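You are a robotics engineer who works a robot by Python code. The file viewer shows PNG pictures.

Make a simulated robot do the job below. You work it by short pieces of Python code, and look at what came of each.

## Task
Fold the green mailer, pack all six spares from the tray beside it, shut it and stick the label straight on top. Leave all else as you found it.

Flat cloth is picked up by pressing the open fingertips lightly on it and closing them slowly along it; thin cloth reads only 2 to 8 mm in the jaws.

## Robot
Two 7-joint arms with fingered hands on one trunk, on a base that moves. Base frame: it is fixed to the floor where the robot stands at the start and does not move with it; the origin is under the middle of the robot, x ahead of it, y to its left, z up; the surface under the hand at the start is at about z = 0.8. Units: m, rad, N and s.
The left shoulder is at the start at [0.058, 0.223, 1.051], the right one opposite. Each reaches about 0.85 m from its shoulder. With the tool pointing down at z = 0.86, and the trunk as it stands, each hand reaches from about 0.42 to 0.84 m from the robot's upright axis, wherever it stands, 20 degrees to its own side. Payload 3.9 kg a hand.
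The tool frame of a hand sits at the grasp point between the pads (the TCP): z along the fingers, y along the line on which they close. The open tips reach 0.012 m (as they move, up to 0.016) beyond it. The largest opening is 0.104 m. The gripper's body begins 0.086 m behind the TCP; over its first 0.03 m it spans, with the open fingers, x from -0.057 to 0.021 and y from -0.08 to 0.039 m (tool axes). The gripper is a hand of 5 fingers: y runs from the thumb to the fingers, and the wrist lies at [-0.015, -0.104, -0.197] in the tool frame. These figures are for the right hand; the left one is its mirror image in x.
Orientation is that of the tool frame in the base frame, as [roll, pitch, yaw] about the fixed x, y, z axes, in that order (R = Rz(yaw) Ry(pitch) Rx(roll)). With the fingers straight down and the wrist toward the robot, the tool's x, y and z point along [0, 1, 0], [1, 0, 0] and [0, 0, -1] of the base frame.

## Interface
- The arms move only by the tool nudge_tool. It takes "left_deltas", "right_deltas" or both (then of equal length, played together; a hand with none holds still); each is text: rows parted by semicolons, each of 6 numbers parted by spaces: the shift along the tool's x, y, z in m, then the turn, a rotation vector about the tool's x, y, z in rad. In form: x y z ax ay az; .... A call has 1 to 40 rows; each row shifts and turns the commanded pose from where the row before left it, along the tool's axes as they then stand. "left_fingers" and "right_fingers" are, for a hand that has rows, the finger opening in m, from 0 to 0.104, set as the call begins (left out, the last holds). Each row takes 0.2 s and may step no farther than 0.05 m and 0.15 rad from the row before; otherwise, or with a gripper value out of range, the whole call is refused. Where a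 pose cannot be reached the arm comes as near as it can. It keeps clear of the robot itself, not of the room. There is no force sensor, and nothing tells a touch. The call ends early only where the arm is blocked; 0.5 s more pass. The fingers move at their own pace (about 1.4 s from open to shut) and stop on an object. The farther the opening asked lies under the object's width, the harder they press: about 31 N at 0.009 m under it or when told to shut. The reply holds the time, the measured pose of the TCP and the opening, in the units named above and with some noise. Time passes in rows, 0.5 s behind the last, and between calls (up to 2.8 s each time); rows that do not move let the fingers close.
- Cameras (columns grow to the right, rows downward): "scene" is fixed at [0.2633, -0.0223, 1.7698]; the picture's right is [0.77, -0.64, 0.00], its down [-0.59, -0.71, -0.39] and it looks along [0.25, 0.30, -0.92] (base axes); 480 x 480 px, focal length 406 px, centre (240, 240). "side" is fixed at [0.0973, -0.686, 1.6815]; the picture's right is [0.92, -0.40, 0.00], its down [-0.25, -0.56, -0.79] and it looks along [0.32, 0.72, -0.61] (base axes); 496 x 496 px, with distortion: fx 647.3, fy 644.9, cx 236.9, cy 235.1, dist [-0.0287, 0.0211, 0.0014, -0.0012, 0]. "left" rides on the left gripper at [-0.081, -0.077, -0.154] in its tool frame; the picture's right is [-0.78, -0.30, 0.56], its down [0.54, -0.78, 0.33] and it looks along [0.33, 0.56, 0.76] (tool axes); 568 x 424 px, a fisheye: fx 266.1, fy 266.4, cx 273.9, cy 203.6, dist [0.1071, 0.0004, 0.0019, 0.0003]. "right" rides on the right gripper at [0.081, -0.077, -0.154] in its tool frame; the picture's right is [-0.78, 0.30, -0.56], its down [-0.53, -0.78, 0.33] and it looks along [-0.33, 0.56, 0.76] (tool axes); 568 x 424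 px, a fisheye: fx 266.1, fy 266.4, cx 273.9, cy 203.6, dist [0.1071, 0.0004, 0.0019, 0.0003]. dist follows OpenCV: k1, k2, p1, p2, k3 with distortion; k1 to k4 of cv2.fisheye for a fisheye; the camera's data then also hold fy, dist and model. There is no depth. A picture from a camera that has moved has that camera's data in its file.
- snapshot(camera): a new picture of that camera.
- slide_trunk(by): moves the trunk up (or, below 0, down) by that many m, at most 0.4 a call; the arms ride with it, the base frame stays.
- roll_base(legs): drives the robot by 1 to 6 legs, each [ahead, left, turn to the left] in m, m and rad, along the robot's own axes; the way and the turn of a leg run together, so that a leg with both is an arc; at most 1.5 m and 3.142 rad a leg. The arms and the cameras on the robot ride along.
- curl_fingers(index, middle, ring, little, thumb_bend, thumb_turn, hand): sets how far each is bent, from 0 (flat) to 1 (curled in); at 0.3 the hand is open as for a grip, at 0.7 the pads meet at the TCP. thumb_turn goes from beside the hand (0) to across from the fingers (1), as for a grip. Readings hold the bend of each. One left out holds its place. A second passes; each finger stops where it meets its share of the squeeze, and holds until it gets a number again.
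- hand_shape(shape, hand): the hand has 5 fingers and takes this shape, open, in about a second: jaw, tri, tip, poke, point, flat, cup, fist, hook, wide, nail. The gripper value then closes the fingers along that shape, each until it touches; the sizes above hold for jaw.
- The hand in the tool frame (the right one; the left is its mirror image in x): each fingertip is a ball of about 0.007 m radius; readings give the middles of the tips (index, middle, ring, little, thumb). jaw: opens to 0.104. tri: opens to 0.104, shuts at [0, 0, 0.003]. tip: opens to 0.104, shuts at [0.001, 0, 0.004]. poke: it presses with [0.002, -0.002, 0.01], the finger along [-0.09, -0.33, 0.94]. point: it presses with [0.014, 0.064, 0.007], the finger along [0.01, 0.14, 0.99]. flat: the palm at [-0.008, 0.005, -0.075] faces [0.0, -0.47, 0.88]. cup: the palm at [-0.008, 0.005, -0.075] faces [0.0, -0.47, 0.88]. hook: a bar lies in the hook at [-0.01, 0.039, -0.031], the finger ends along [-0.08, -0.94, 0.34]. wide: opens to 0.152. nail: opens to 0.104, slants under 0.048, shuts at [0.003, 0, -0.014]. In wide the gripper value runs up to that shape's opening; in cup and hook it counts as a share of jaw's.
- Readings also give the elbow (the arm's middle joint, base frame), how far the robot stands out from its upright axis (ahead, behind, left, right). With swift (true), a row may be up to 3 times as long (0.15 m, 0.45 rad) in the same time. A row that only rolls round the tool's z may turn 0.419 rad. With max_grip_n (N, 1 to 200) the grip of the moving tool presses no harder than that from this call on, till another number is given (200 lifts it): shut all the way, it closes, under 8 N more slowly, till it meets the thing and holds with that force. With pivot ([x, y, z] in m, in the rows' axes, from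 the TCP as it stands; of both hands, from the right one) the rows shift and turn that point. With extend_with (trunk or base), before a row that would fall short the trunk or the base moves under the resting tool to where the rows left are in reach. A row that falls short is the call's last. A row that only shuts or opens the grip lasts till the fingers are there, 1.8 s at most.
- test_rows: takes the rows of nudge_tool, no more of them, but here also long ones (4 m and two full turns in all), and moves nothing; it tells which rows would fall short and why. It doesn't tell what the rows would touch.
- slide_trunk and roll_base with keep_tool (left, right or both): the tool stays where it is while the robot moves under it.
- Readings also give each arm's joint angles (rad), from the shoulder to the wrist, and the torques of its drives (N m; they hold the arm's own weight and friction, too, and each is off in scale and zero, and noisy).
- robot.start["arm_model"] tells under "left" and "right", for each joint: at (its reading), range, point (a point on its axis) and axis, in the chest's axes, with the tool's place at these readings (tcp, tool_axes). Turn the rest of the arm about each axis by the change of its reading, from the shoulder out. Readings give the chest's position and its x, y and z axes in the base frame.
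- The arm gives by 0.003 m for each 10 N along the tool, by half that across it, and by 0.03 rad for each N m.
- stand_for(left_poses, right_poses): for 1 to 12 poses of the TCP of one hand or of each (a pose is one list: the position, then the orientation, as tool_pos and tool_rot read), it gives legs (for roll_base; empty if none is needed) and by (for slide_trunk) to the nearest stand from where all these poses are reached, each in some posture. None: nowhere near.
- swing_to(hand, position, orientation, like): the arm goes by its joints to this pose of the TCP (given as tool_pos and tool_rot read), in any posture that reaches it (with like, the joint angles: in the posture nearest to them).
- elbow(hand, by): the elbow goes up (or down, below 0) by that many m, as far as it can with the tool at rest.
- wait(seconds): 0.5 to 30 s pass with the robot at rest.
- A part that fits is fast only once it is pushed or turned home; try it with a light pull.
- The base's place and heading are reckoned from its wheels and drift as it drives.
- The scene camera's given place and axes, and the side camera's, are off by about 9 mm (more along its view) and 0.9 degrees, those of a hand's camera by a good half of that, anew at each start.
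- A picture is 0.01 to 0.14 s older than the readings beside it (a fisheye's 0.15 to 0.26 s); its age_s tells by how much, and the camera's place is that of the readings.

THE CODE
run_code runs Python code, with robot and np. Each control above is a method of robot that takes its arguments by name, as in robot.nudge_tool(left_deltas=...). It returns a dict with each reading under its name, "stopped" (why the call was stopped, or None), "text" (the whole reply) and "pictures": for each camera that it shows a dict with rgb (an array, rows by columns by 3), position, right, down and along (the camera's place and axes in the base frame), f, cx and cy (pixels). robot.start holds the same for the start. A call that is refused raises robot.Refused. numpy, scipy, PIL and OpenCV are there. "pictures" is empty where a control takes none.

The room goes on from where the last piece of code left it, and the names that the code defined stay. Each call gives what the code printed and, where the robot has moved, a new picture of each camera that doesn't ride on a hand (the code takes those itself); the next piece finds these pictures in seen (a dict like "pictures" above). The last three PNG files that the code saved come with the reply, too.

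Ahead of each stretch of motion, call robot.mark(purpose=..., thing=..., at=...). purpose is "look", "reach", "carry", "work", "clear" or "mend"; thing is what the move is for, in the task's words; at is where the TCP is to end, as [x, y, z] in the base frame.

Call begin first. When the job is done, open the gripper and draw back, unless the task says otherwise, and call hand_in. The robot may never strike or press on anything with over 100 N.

Request:
begin()

```text
The code runs in /workdir/runs/start0.
time: 0.0
left_tool_pos: [0.4015, 0.4534, 0.9956]
left_tool_rot: [-3.14, 0.002, 1.57]
left_gripper_width: 0.1037
left_shape: jaw
left_bend: [0.3, 0.3, 0.3, 0.3, 0.3, 0.97]
left_fingertips: [[-0.0064, 0.0583, 0.0032], [0.0111, 0.0589, 0.0041], [0.0275, 0.0609, 0.0004], [0.0432, 0.0571, -0.0189], [-0.0002, -0.0591, 0.0018]]
left_joint angles: [0.469, 1.278, 0.461, 2.021, 1.363, -1.78, 0.312]
left_joint torques: [6.06, 13.25, 5.65, 0.38, -0.22, 0.68, 0.0]
left_elbow: [0.0987, 0.5404, 0.9744]
right_tool_pos: [0.4364, 0.009, 0.9272]
right_tool_rot: [-3.14, 0.001, 1.569]
right_gripper_width: 0.1038
right_shape: jaw
right_bend: [0.3, 0.3, 0.3, 0.3, 0.3, 0.97]
right_fingertips: [[0.0058, 0.0578, 0.0032], [-0.0113, 0.0587, 0.0048], [-0.0275, 0.0597, 0.0002], [-0.0433, 0.0572, -0.0192], [0.0004, -0.0589, 0.0018]]
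right_joint angles: [1.742, 0.295, -1.319, 2.073, -2.107, 1.878, -1.527]
right_joint torques: [16.35, -0.12, 5.29, -0.25, -0.8, 0.09, 0.08]
right_elbow: [0.376, -0.2986, 1.0548]
trunk travel left (down, up): [-0.175, 0.216]
robot x, y, heading: [-0.0008, 0.0005, -0.004]
stands out: [0.513, 0.424, 0.611, 0.363]
chest position: [0.019, 0.0017, 1.0577]
chest axes: [[0.9858, -0.0003, -0.1678], [0.0, 1.0, -0.002], [0.1678, 0.002, 0.9858]]
at 0 s; pictures: scene, side
```

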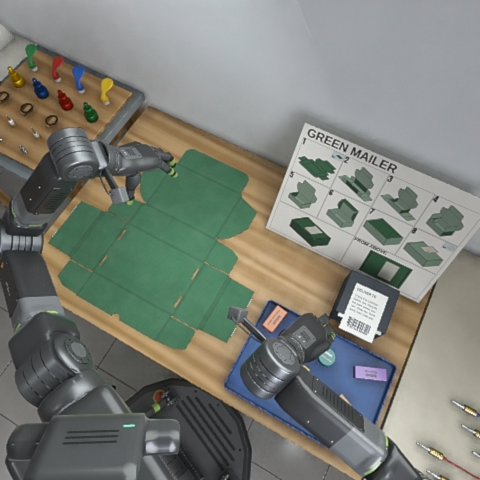

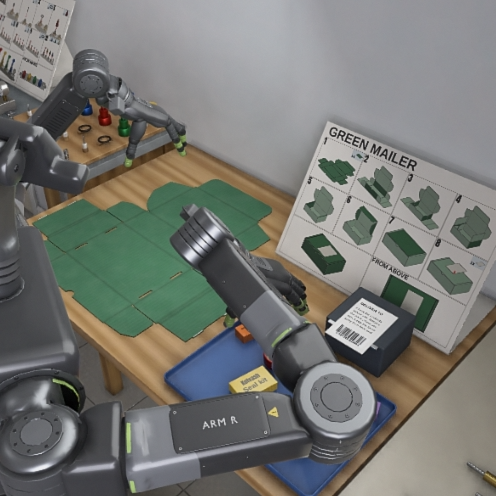

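```python
from PIL import Image
import numpy as np, cv2, os
print(robot.start.keys())
for k,v in robot.start.items():
    if k not in('pictures','text'): print(k, v)
for c,p in robot.start['pictures'].items():
    print(c,{k:(v if k!='rgb' else v.shape) for k,v in p.items()})
def up(rgb,name,s=2,box=None):
    im=Image.fromarray(np.asarray(rgb).astype(np.uint8))
    if box: im=im.crop(box)
    im=im.resize((int(im.width*s),int(im.height*s)),Image.BICUBIC); im.save(name)
L=robot.snapshot(camera='left'); R=robot.snapshot(camera='right')
print(L.keys()); print(L['text'])
up(L['pictures']['left']['rgb'],'l.png',2); up(R['pictures']['right']['rgb'],'r.png',2)
up(robot.start['pictures']['scene']['rgb'],'s.png',2.5)
print(os.getcwd(), os.listdir('.'))
```

```text
dict_keys(['stopped', 'text', 'time', 'left_tool_pos', 'left_tool_rot', 'left_gripper_width', 'left_shape', 'left_bend', 'left_fingertips', 'left_joint angles', 'left_joint torques', 'left_elbow', 'right_tool_pos', 'right_tool_rot', 'right_gripper_width', 'right_shape', 'right_bend', 'right_fingertips', 'right_joint angles', 'right_joint torques', 'right_elbow', 'trunk travel left (down, up)', 'robot x, y, heading', 'stands out', 'chest position', 'chest axes', 'pictures', 'arm_model'])
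stopped None
time 0.0
left_tool_pos [0.4015, 0.4534, 0.9956]
left_tool_rot [-3.14, 0.002, 1.57]
left_gripper_width 0.1037
left_shape jaw
left_bend [0.3, 0.3, 0.3, 0.3, 0.3, 0.97]
left_fingertips [[-0.0064, 0.0583, 0.0032], [0.0111, 0.0589, 0.0041], [0.0275, 0.0609, 0.0004], [0.0432, 0.0571, -0.0189], [-0.0002, -0.0591, 0.0018]]
left_joint angles [0.469, 1.278, 0.461, 2.021, 1.363, -1.78, 0.312]
left_joint torques [6.06, 13.25, 5.65, 0.38, -0.22, 0.68, 0.0]
left_elbow [0.0987, 0.5404, 0.9744]
right_tool_pos [0.4364, 0.009, 0.9272]
right_tool_rot [-3.14, 0.001, 1.569]
right_gripper_width 0.1038
right_shape jaw
right_bend [0.3, 0.3, 0.3, 0.3, 0.3, 0.97]
right_fingertips [[0.0058, 0.0578, 0.0032], [-0.0113, 0.0587, 0.0048], [-0.0275, 0.0597, 0.0002], [-0.0433, 0.0572, -0.0192], [0.0004, -0.0589, 0.0018]]
right_joint angles [1.742, 0.295, -1.319, 2.073, -2.107, 1.878, -1.527]
right_joint torques [16.35, -0.12, 5.29, -0.25, -0.8, 0.09, 0.08]
right_elbow [0.376, -0.2986, 1.0548]
trunk travel left (down, up) [-0.175, 0.216]
robot x, y, heading [-0.0008, 0.0005, -0.004]
stands out [0.513, 0.424, 0.611, 0.363]
chest position [0.019, 0.0017, 1.0577]
chest axes [[0.9858, -0.0003, -0.1678], [0.0, 1.0, -0.002], [0.1678, 0.002, 0.9858]]
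arm_model {'left': {'at': [0.46967, 1.27793, 0.46059, 2.02057, 1.36258, -1.77989, 0.31189], 'range': [[-1.15192, 2.96706], [-0.40143, 2.56563], [-2.56563, 2.56563], [0.03491, 2.51327], [-2.86234, 2.86234], [-2.00713, 2.00713], [-3.00197, 3.00197]], 'point': [[0.0386, 0.1514, 0.0008], [0.0385, 0.221, 0.0009], [0.0514, 0.3151, -0.0242], [0.0934, 0.5373, -0.067], [0.1483, 0.5264, 0.0144], [0.2487, 0.4643, 0.1828], [0.2887, 0.4644, 0.1451]], 'axis': [[0.0003, -1.0, -0.002], [0.8911, -0.0006, 0.4538], [-0.1307, -0.958, 0.2553], [0.7854, -0.2572, -0.5631], [-0.4881, 0.3022, -0.8188], [-0.2102, -0.9512, -0.2257], [-0.7273, -0.0021, 0.6863]], 'slides': [False, False, False, False, False, False, False], 'tcp': [0.3847, 0.4498, 0.0058], 'tool_axes': [[-0.0004, 1.0, 0.0027], [0.9858, -0.0001, 0.1678], [0.1678, 0.0027, -0.9858]]}, 'right': {'at': [1.74219, 0.29479, -1.31947, 2.07397, -2.10714, 1.87797, -1.52646], 'range': [[-1.15192, 2.96706], [-0.40143, 2.56563], [-2.56563, 2.56563], [0.03491, 2.51327], [-2.86234, 2.86234], [-2.00713, 2.00713], [-3.00197, 3.00197]], 'point': [[0.0387, -0.1556, 0.0002], [0.0387, -0.2251, 0.0], [0.1313, -0.2537, 0.0161], [0.3522, -0.3018, 0.0596], [0.3468, -0.2059, 0.0827], [0.2955, -0.0102, 0.1196], [0.3355, -0.0101, 0.0819]], 'axis': [[0.0003, -1.0, -0.002], [0.1718, 0.002, -0.9851], [0.9427, -0.2905, 0.1638], [-0.2375, -0.2399, 0.9413], [-0.2495, 0.9516, 0.1795], [-0.6856, -0.0427, -0.7267], [0.7273, 0.0025, -0.6863]], 'slides': [False, False, False, False, False, False, False], 'tcp': [0.4316, 0.0054, -0.0573], 'tool_axes': [[-0.0007, 1.0, 0.0029], [0.9858, 0.0002, 0.1678], [0.1678, 0.0029, -0.9858]]}}
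scene {'position': array([ 0.2633, -0.0223,  1.7698]), 'right': array([ 0.771 , -0.6368,  0.    ]), 'down': array([-0.5874, -0.7112, -0.3862]), 'along': array([ 0.2459,  0.2978, -0.9224]), 'f': 405.8, 'cx': 240.0, 'cy': 240.0, 'age_s': 0.054, 'rgb': (480, 480, 3)}
right {'position': array([0.3597, 0.0911, 1.0816]), 'right': array([ 0.2961, -0.7755,  0.5576]), 'down': array([-0.7772, -0.535 , -0.3313]), 'along': array([ 0.5552, -0.3352, -0.7612]), 'f': 266.1, 'cx': 273.9, 'cy': 203.6, 'fy': 266.4, 'dist': array([0.1071, 0.0004, 0.0019, 0.0003]), 'model': 'fisheye', 'age_s': 0.164, 'rgb': (424, 568, 3)}
left {'position': array([0.324 , 0.3721, 1.1505]), 'right': array([-0.2959, -0.7781, -0.554 ]), 'down': array([-0.7778,  0.5331, -0.3332]), 'along': array([ 0.5546,  0.3323, -0.7629]), 'f': 266.1, 'cx': 273.9, 'cy': 203.6, 'fy': 266.4, 'dist': array([0.1071, 0.0004, 0.0019, 0.0003]), 'model': 'fisheye', 'age_s': 0.205, 'rgb': (424, 568, 3)}
side {'position': array([ 0.0973, -0.686 ,  1.6815]), 'right': array([ 0.9155, -0.4024,  0.    ]), 'down': array([-0.2458, -0.5591, -0.7918]), 'along': array([ 0.3186,  0.7249, -0.6107]), 'f': 647.3, 'cx': 236.9, 'cy': 235.1, 'fy': 644.9, 'dist': array([-0.0287,  0.0211,  0.0014, -0.0012,  0.    ]), 'model': 'radial', 'age_s': 0.041, 'rgb': (496, 496, 3)}
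dict_keys(['stopped', 'text', 'taken', 'pictures'])
taken
/workdir/runs/start0 ['now.json', '.link', 'r.png', '.new', '.mark', 's.png', '.shown', 'l.png', 'printed.txt', 'pics']
at 0 s; pictures: l.png, r.png, s.png
```

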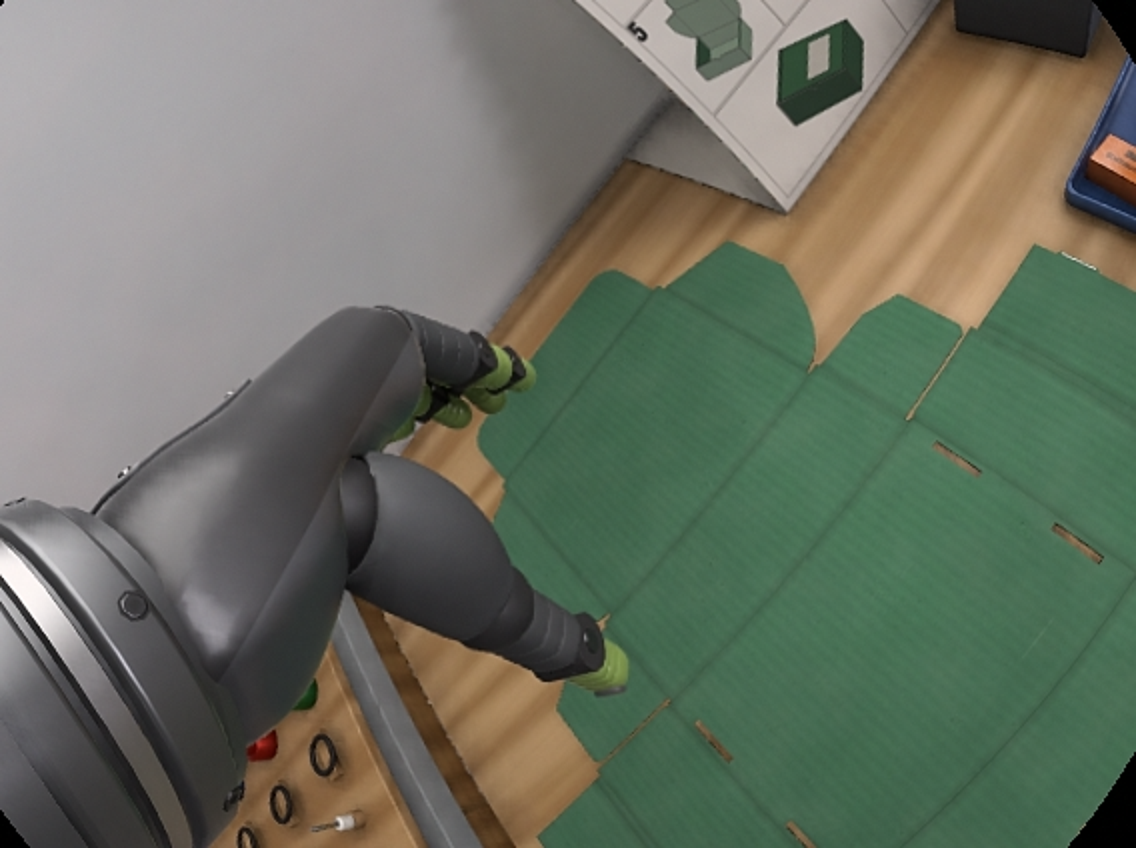

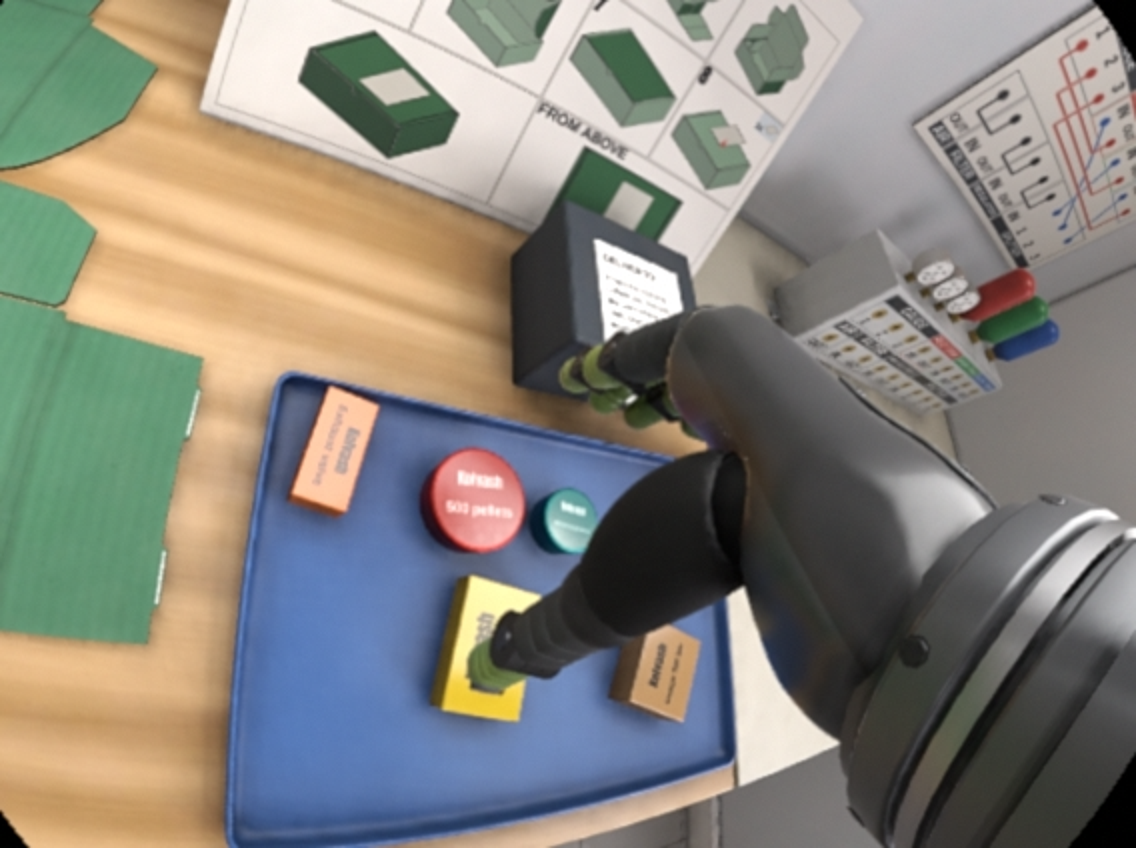

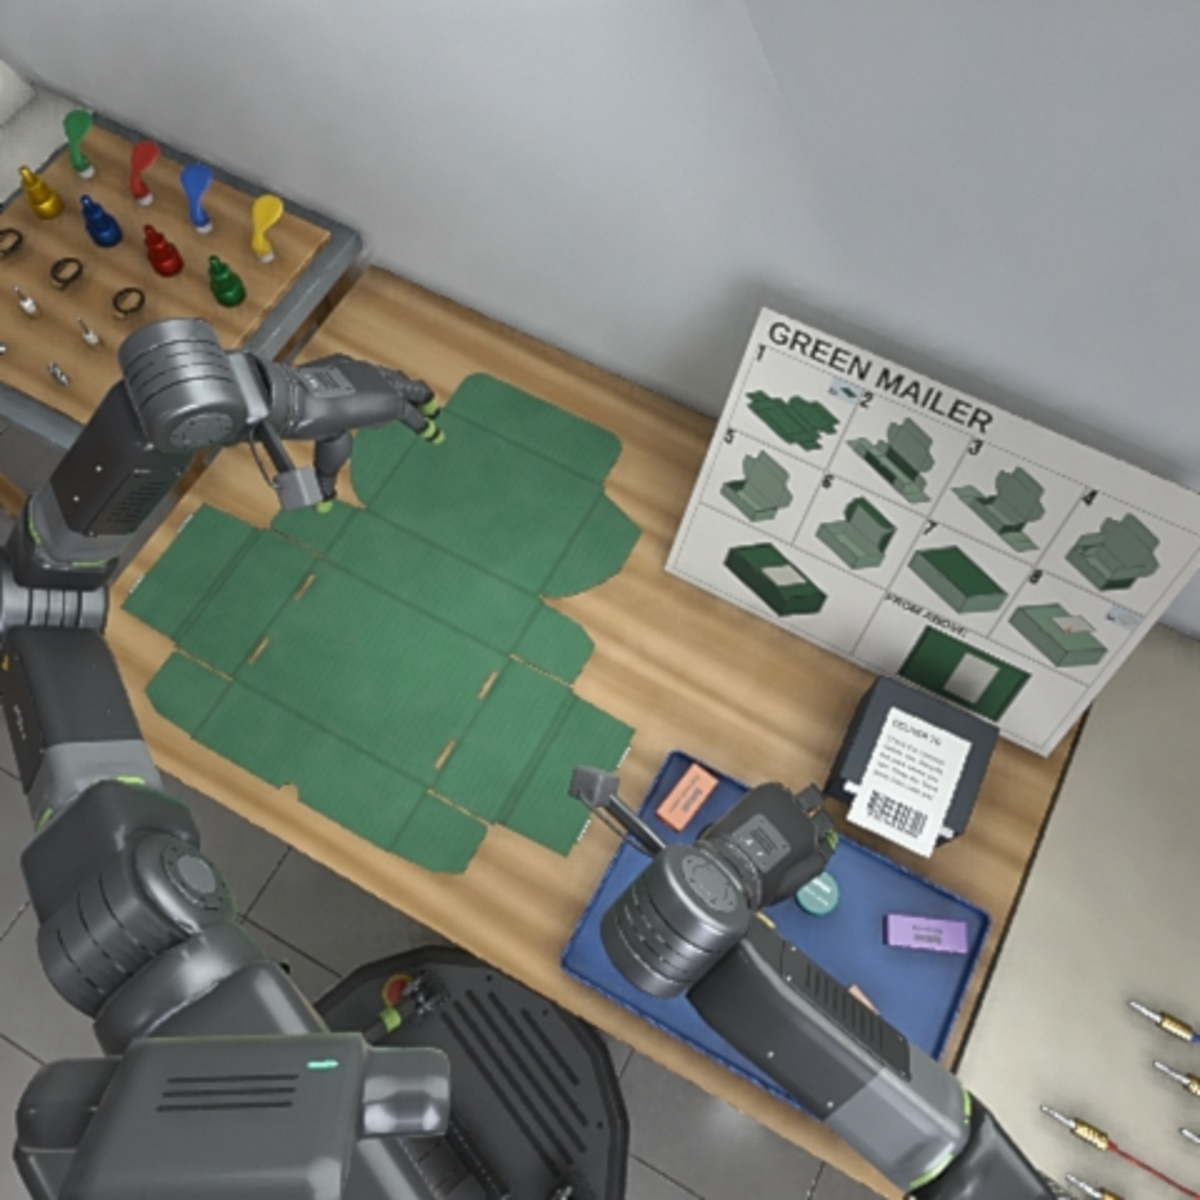

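```python
def avg(cam,n=6):
    ps=[robot.snapshot(camera=cam)['pictures'][cam] for i in range(n)]
    p=dict(ps[-1]); p['rgb']=np.mean([q['rgb'].astype(float) for q in ps],0)
    return p
P0={c:avg(c,8) for c in ['scene','side','left','right']}
up(P0['scene']['rgb'],'a.png',6,(260,115,480,310))
up(P0['side']['rgb'],'b.png',6,(270,115,496,360))
up(P0['side']['rgb'],'c.png',2.5)
```

```text
at 0 s; pictures: a.png, b.png, c.png
```

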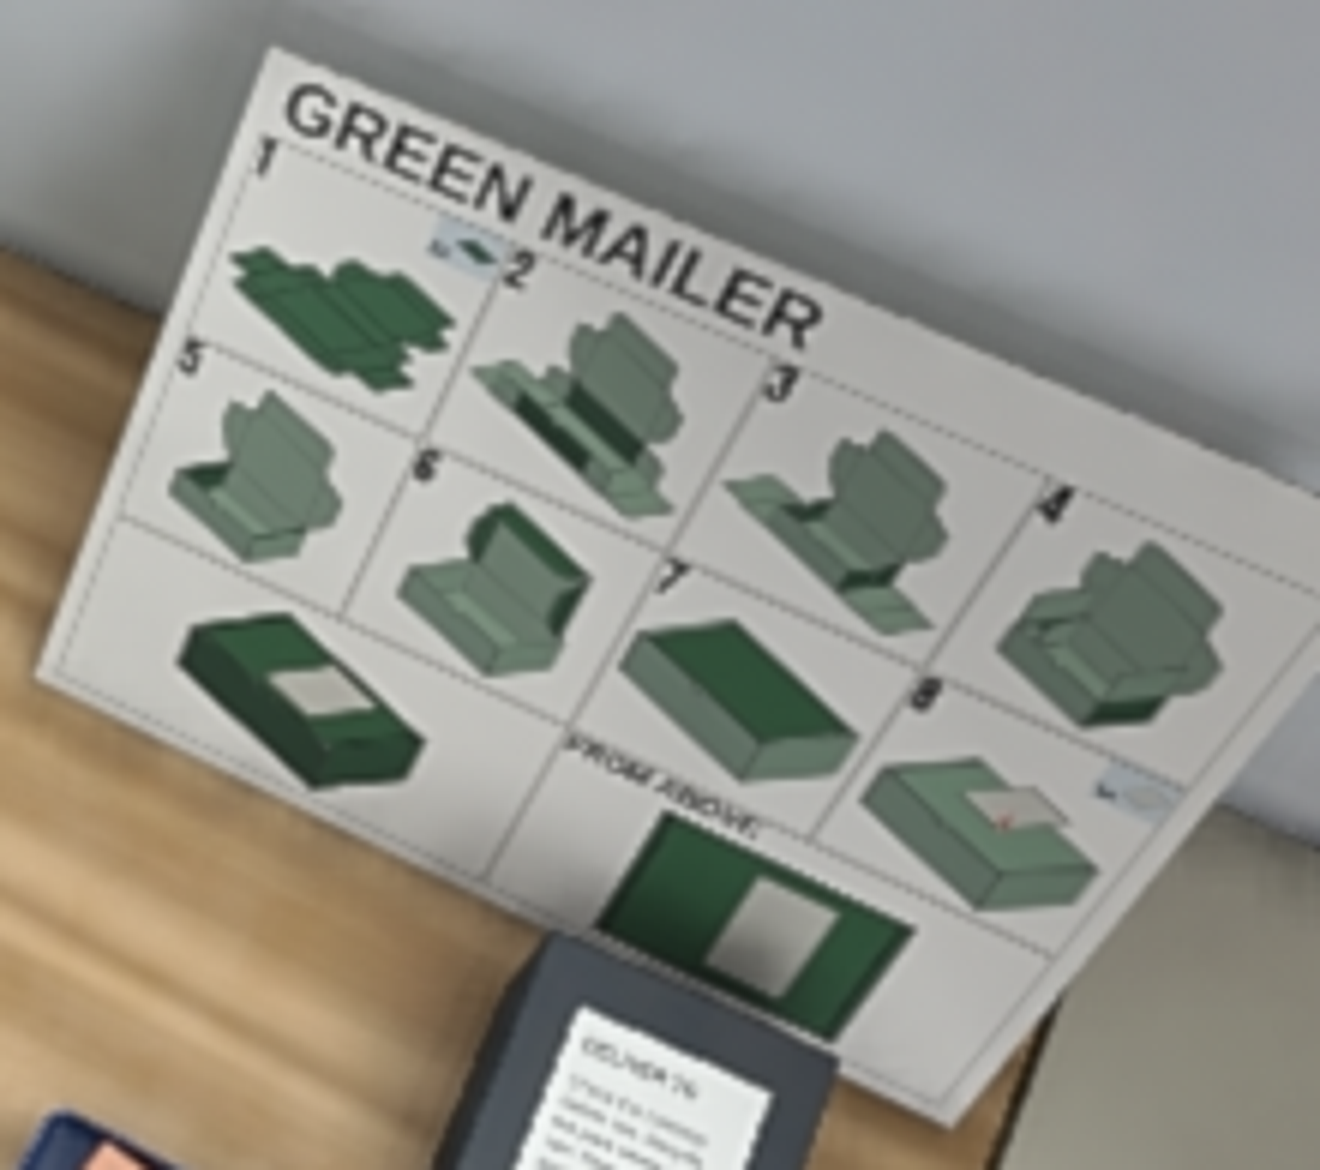

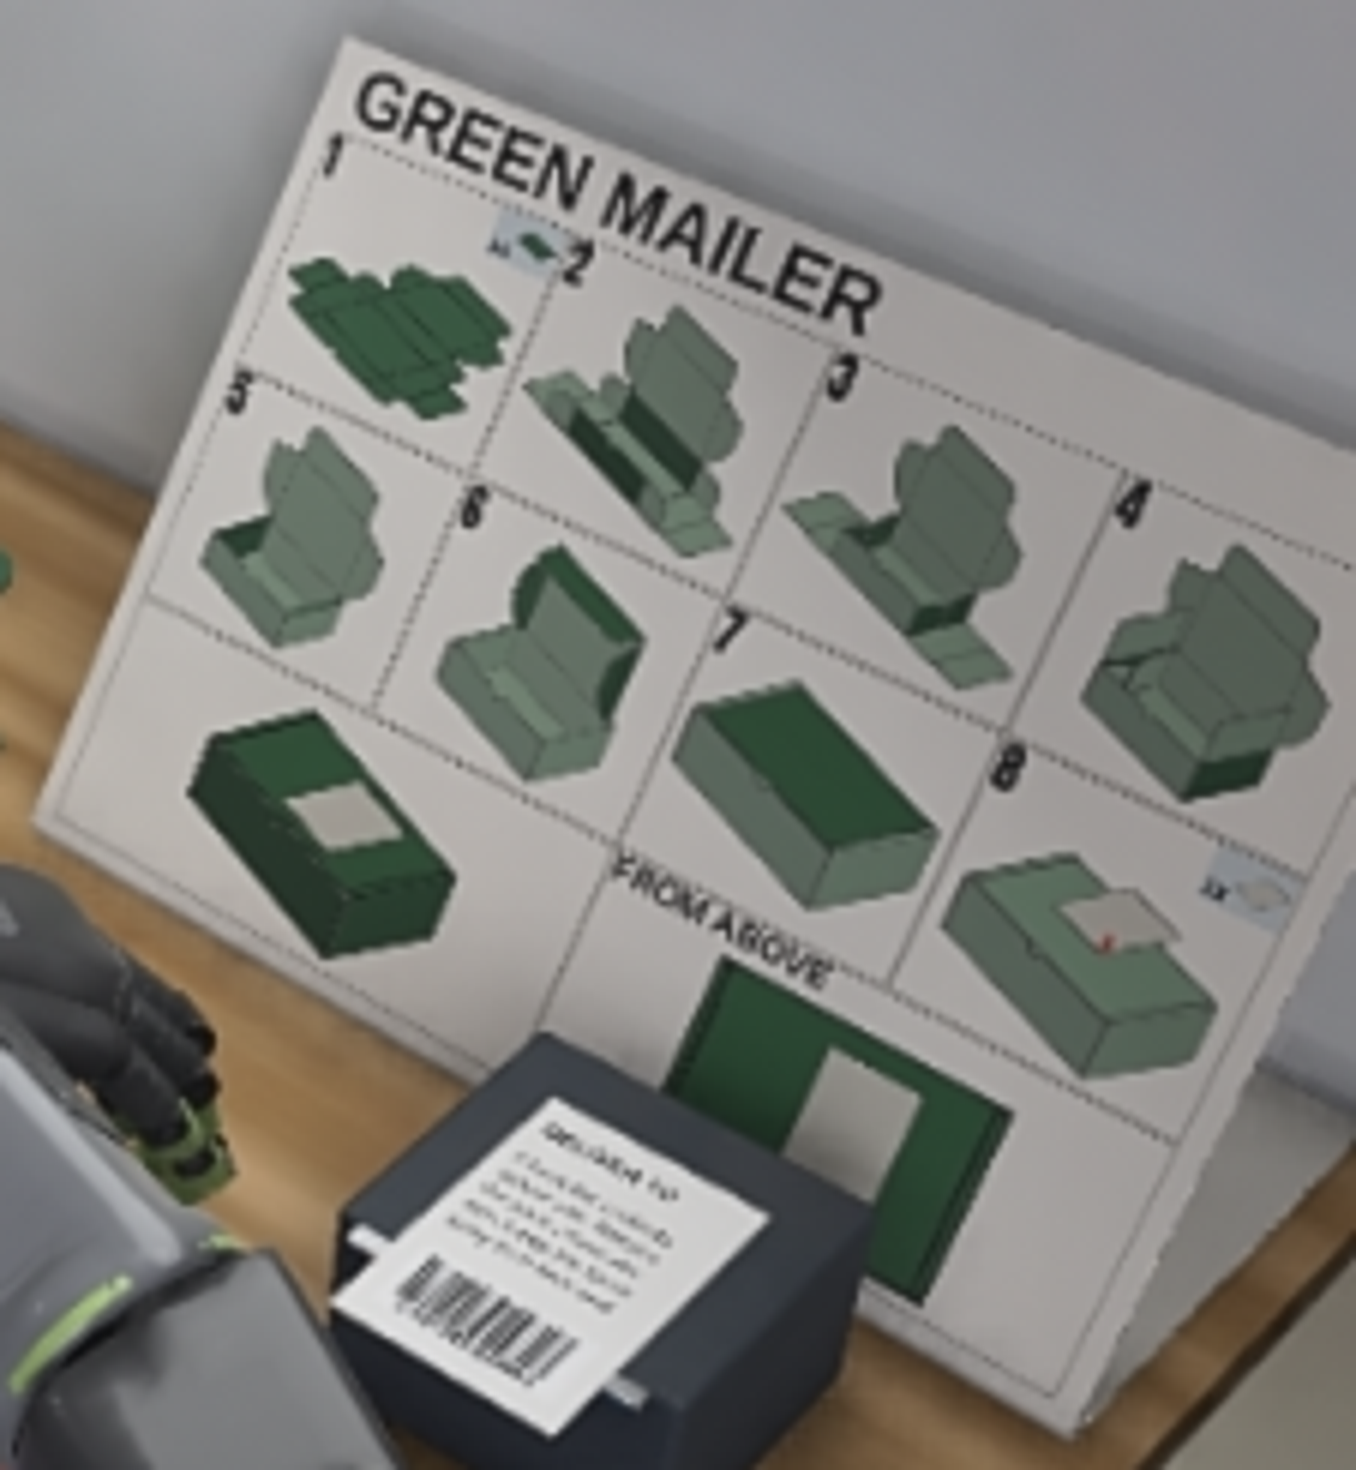

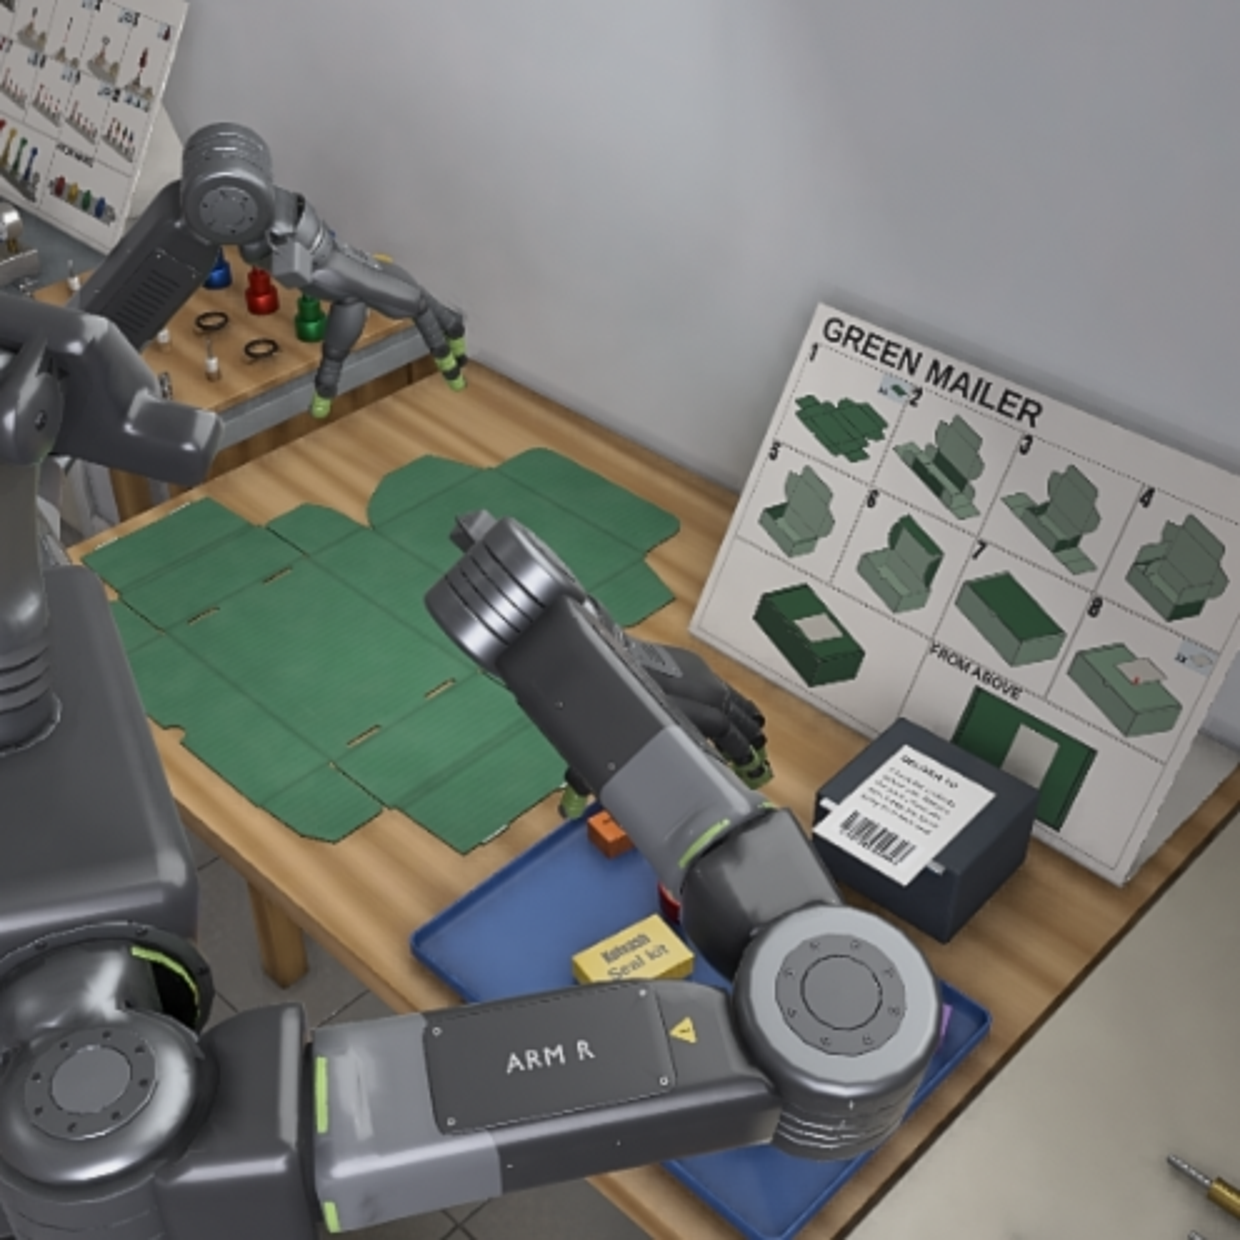

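```python
from scipy.spatial.transform import Rotation as Rot
def camR(p): 
    M=np.stack([p['right'],p['down'],p['along']],1)
    u,s,vt=np.linalg.svd(M); return u@vt
def proj(p,X):
    X=np.atleast_2d(np.asarray(X,float)); Xc=(X-p['position'])@camR(p)
    fx=p['f']; fy=p.get('fy',fx); m=p.get('model')
    if m=='fisheye':
        r=np.hypot(Xc[:,0],Xc[:,1]); th=np.arctan2(r,Xc[:,2]); k=p['dist']
        td=th*(1+k[0]*th**2+k[1]*th**4+k[2]*th**6+k[3]*th**8); s=td/np.maximum(r,1e-9)
        x=Xc[:,0]*s; y=Xc[:,1]*s
    else:
        x=Xc[:,0]/Xc[:,2]; y=Xc[:,1]/Xc[:,2]
        if m=='radial':
            k1,k2,p1,p2,k3=p['dist']; r2=x*x+y*y; g=1+k1*r2+k2*r2**2+k3*r2**3
            x,y=x*g+2*p1*x*y+p2*(r2+2*x*x), y*g+p1*(r2+2*y*y)+2*p2*x*y
    return np.stack([fx*x+p['cx'],fy*y+p['cy']],1)
def ray(p,uv):
    uv=np.atleast_2d(np.asarray(uv,float)); fx=p['f']; fy=p.get('fy',fx); m=p.get('model')
    x=(uv[:,0]-p['cx'])/fx; y=(uv[:,1]-p['cy'])/fy
    if m=='fisheye':
        td=np.hypot(x,y); th=td.copy(); k=p['dist']
        for i in range(30):
            f=th*(1+k[0]*th**2+k[1]*th**4+k[2]*th**6+k[3]*th**8)-td
            th-=f/(1+3*k[0]*th**2+5*k[1]*th**4+7*k[2]*th**6+9*k[3]*th**8)
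        s=np.sin(th)/np.maximum(td,1e-9); d=np.stack([x*s,y*s,np.cos(th)],1)
    else:
        if m=='radial':
            k1,k2,p1,p2,k3=p['dist']; x0,y0=x.copy(),y.copy()
            for i in range(10):
                r2=x*x+y*y; g=1+k1*r2+k2*r2**2+k3*r2**3
                x,y=(x0-2*p1*x*y-p2*(r2+2*x*x))/g,(y0-p1*(r2+2*y*y)-2*p2*x*y)/g
        d=np.stack([x,y,np.ones_like(x)],1); d/=np.linalg.norm(d,axis=1)[:,None]
    return d@camR(p).T
def onz(p,uv,z):
    d=ray(p,uv); t=(z-p['position'][2])/d[:,2]; return p['position']+d*t[:,None]
def rect(p,z,xr,yr,res=0.001,grid=0.05):
    xs=np.arange(xr[1],xr[0],-res); ys=np.arange(yr[1],yr[0],-res)
    YY,XX=np.meshgrid(ys,xs); X=np.stack([XX.ravel(),YY.ravel(),np.full(XX.size,z)],1)
    uv=proj(p,X).astype(np.float32)
    im=cv2.remap(np.asarray(p['rgb']).astype(np.float32),uv[:,0].reshape(XX.shape),uv[:,1].reshape(XX.shape),cv2.INTER_CUBIC)
    im=np.clip(im,0,255).astype(np.uint8).copy()
    if grid:
        for x in np.arange(np.ceil(xr[0]/grid)*grid,xr[1],grid):
            r=int(round((xr[1]-x)/res)); cv2.putText(im,'%.2f'%x,(2,r),0,0.4,(255,255,0),1)
            for y in np.arange(np.ceil(yr[0]/grid)*grid,yr[1],grid):
                c=int(round((yr[1]-y)/res)); cv2.drawMarker(im,(c,r),(255,255,0),0,5,1)
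        for y in np.arange(np.ceil(yr[0]/grid)*grid,yr[1],grid):
            c=int(round((yr[1]-y)/res)); cv2.putText(im,'%.2f'%y,(c-12,12),0,0.4,(255,255,0),1)
    return im
def sv(im,name): Image.fromarray(np.clip(im,0,255).astype(np.uint8)).save(name)
sv(rect(P0['scene'],0.8,(0.15,0.85),(-0.35,0.8),0.0008),'a.png')
sv(rect(P0['left'],0.8,(0.15,0.85),(-0.35,0.8),0.0008),'b.png')
sv(rect(P0['side'],0.8,(0.15,0.85),(-0.35,0.8),0.0008),'c.png')
```

```text
at 0 s; pictures: a.png, b.png, c.png
```

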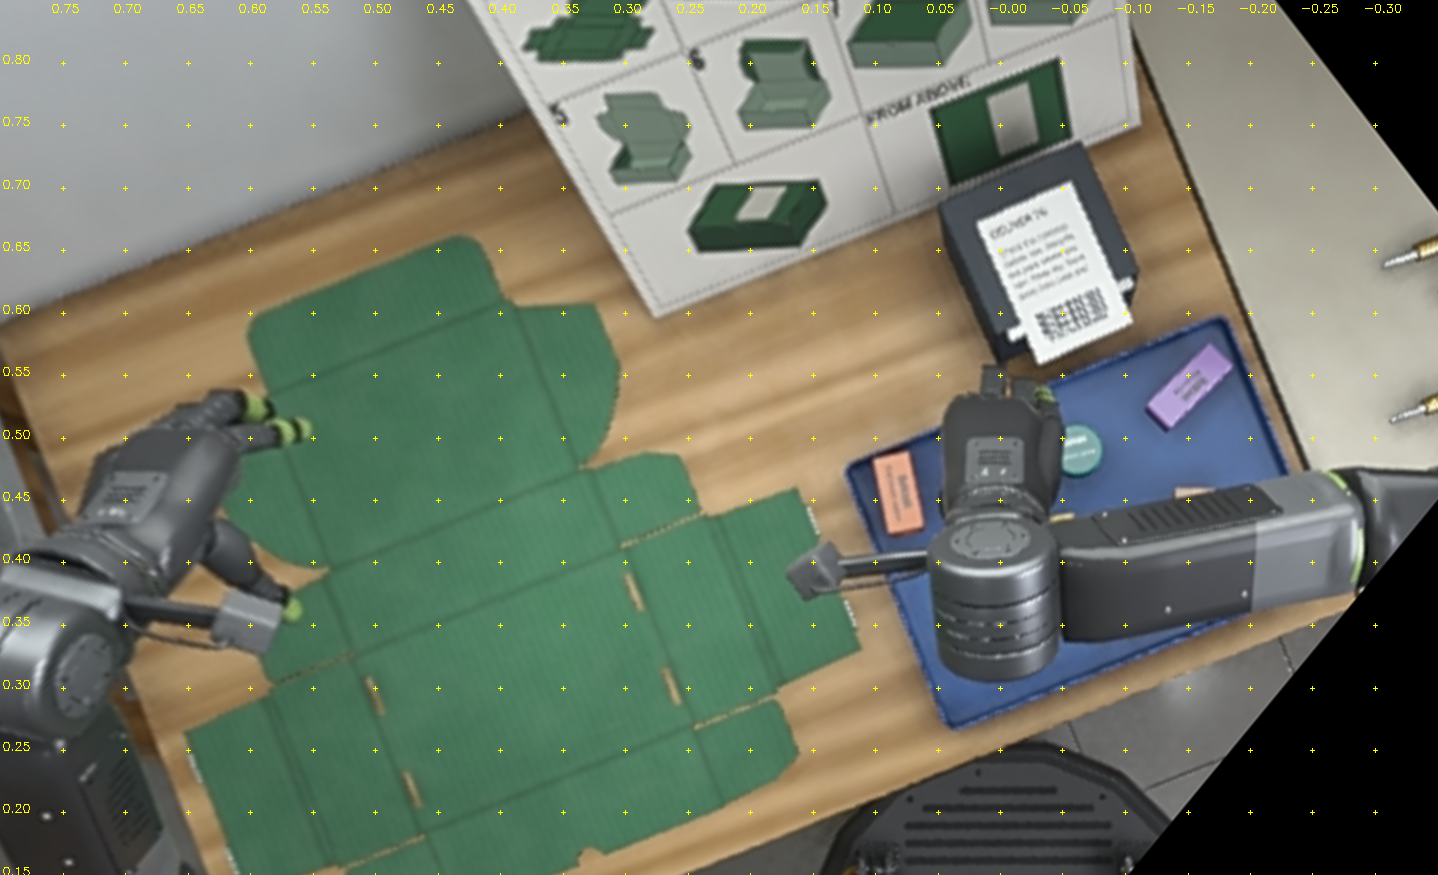

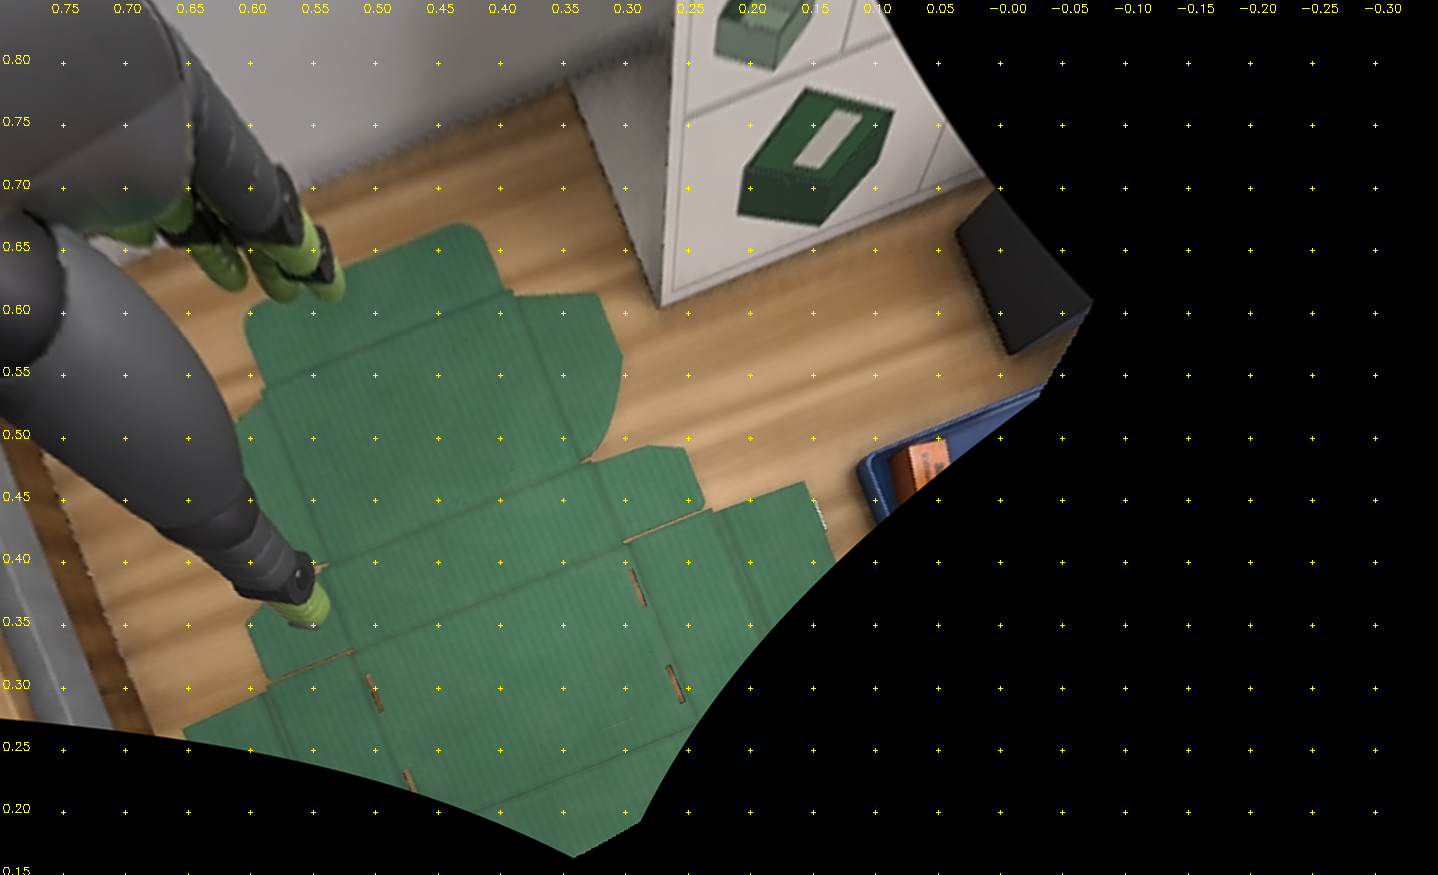

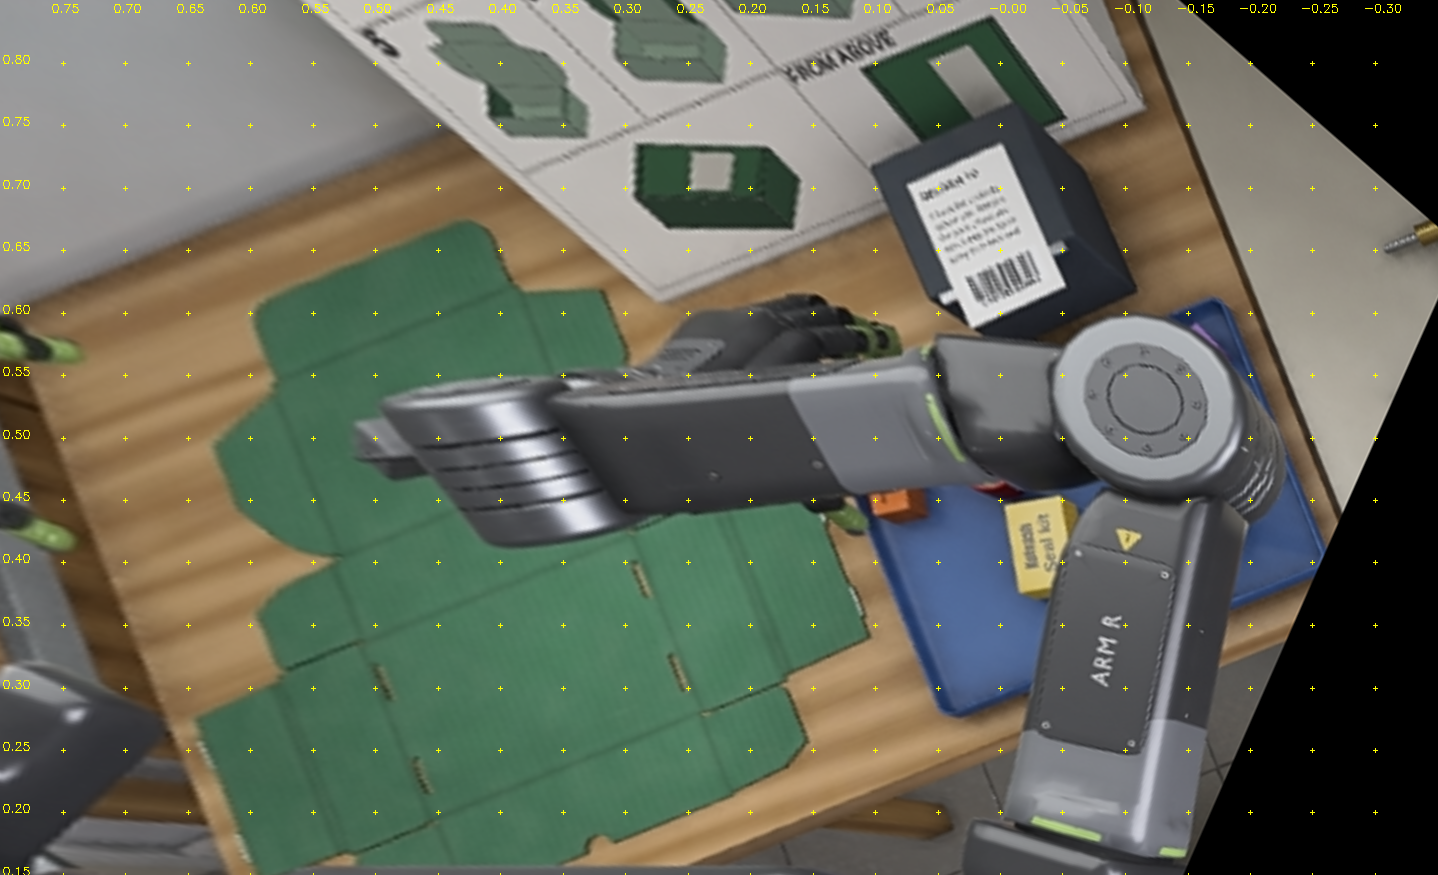

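```python
def Rz(a): return np.array([[np.cos(a),-np.sin(a),0],[np.sin(a),np.cos(a),0],[0,0,1]])
def rectF(p,O,ang,z,xr,yr,res=0.0005,grid=0.05,enh=False):
    xs=np.arange(xr[1],xr[0],-res); ys=np.arange(yr[1],yr[0],-res)
    YY,XX=np.meshgrid(ys,xs); X=np.stack([XX.ravel(),YY.ravel(),np.zeros(XX.size)],1)@Rz(ang).T+np.array([O[0],O[1],z])
    uv=proj(p,X).astype(np.float32)
    im=cv2.remap(np.asarray(p['rgb']).astype(np.float32),uv[:,0].reshape(XX.shape),uv[:,1].reshape(XX.shape),cv2.INTER_CUBIC)
    if enh: im=im+enh*(im-cv2.GaussianBlur(im,(0,0),8))
    im=np.clip(im,0,255).astype(np.uint8).copy()
    if grid:
        for x in np.arange(np.ceil(xr[0]/grid)*grid,xr[1],grid):
            r=int(round((xr[1]-x)/res)); cv2.putText(im,'%.2f'%x,(2,r),0,0.4,(255,255,0),1)
            for y in np.arange(np.ceil(yr[0]/grid)*grid,yr[1],grid):
                c=int(round((yr[1]-y)/res)); cv2.drawMarker(im,(c,r),(255,255,0),0,5,1)
        for y in np.arange(np.ceil(yr[0]/grid)*grid,yr[1],grid):
            c=int(round((yr[1]-y)/res)); cv2.putText(im,'%.2f'%y,(c-12,12),0,0.4,(255,255,0),1)
    return im
O=(0.301,0.381); ang=np.radians(21.5)
sv(rectF(P0['scene'],O,ang,0.8,(-0.22,0.43),(-0.33,0.33),enh=1.5),'a.png')
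sv(rectF(P0['left'],O,ang,0.8,(-0.22,0.43),(-0.33,0.33),enh=1.5),'b.png')
sv(rectF(P0['side'],O,ang,0.8,(-0.22,0.43),(-0.33,0.33),enh=1.5),'c.png')
```

```text
at 0 s; pictures: a.png, b.png, c.png
```

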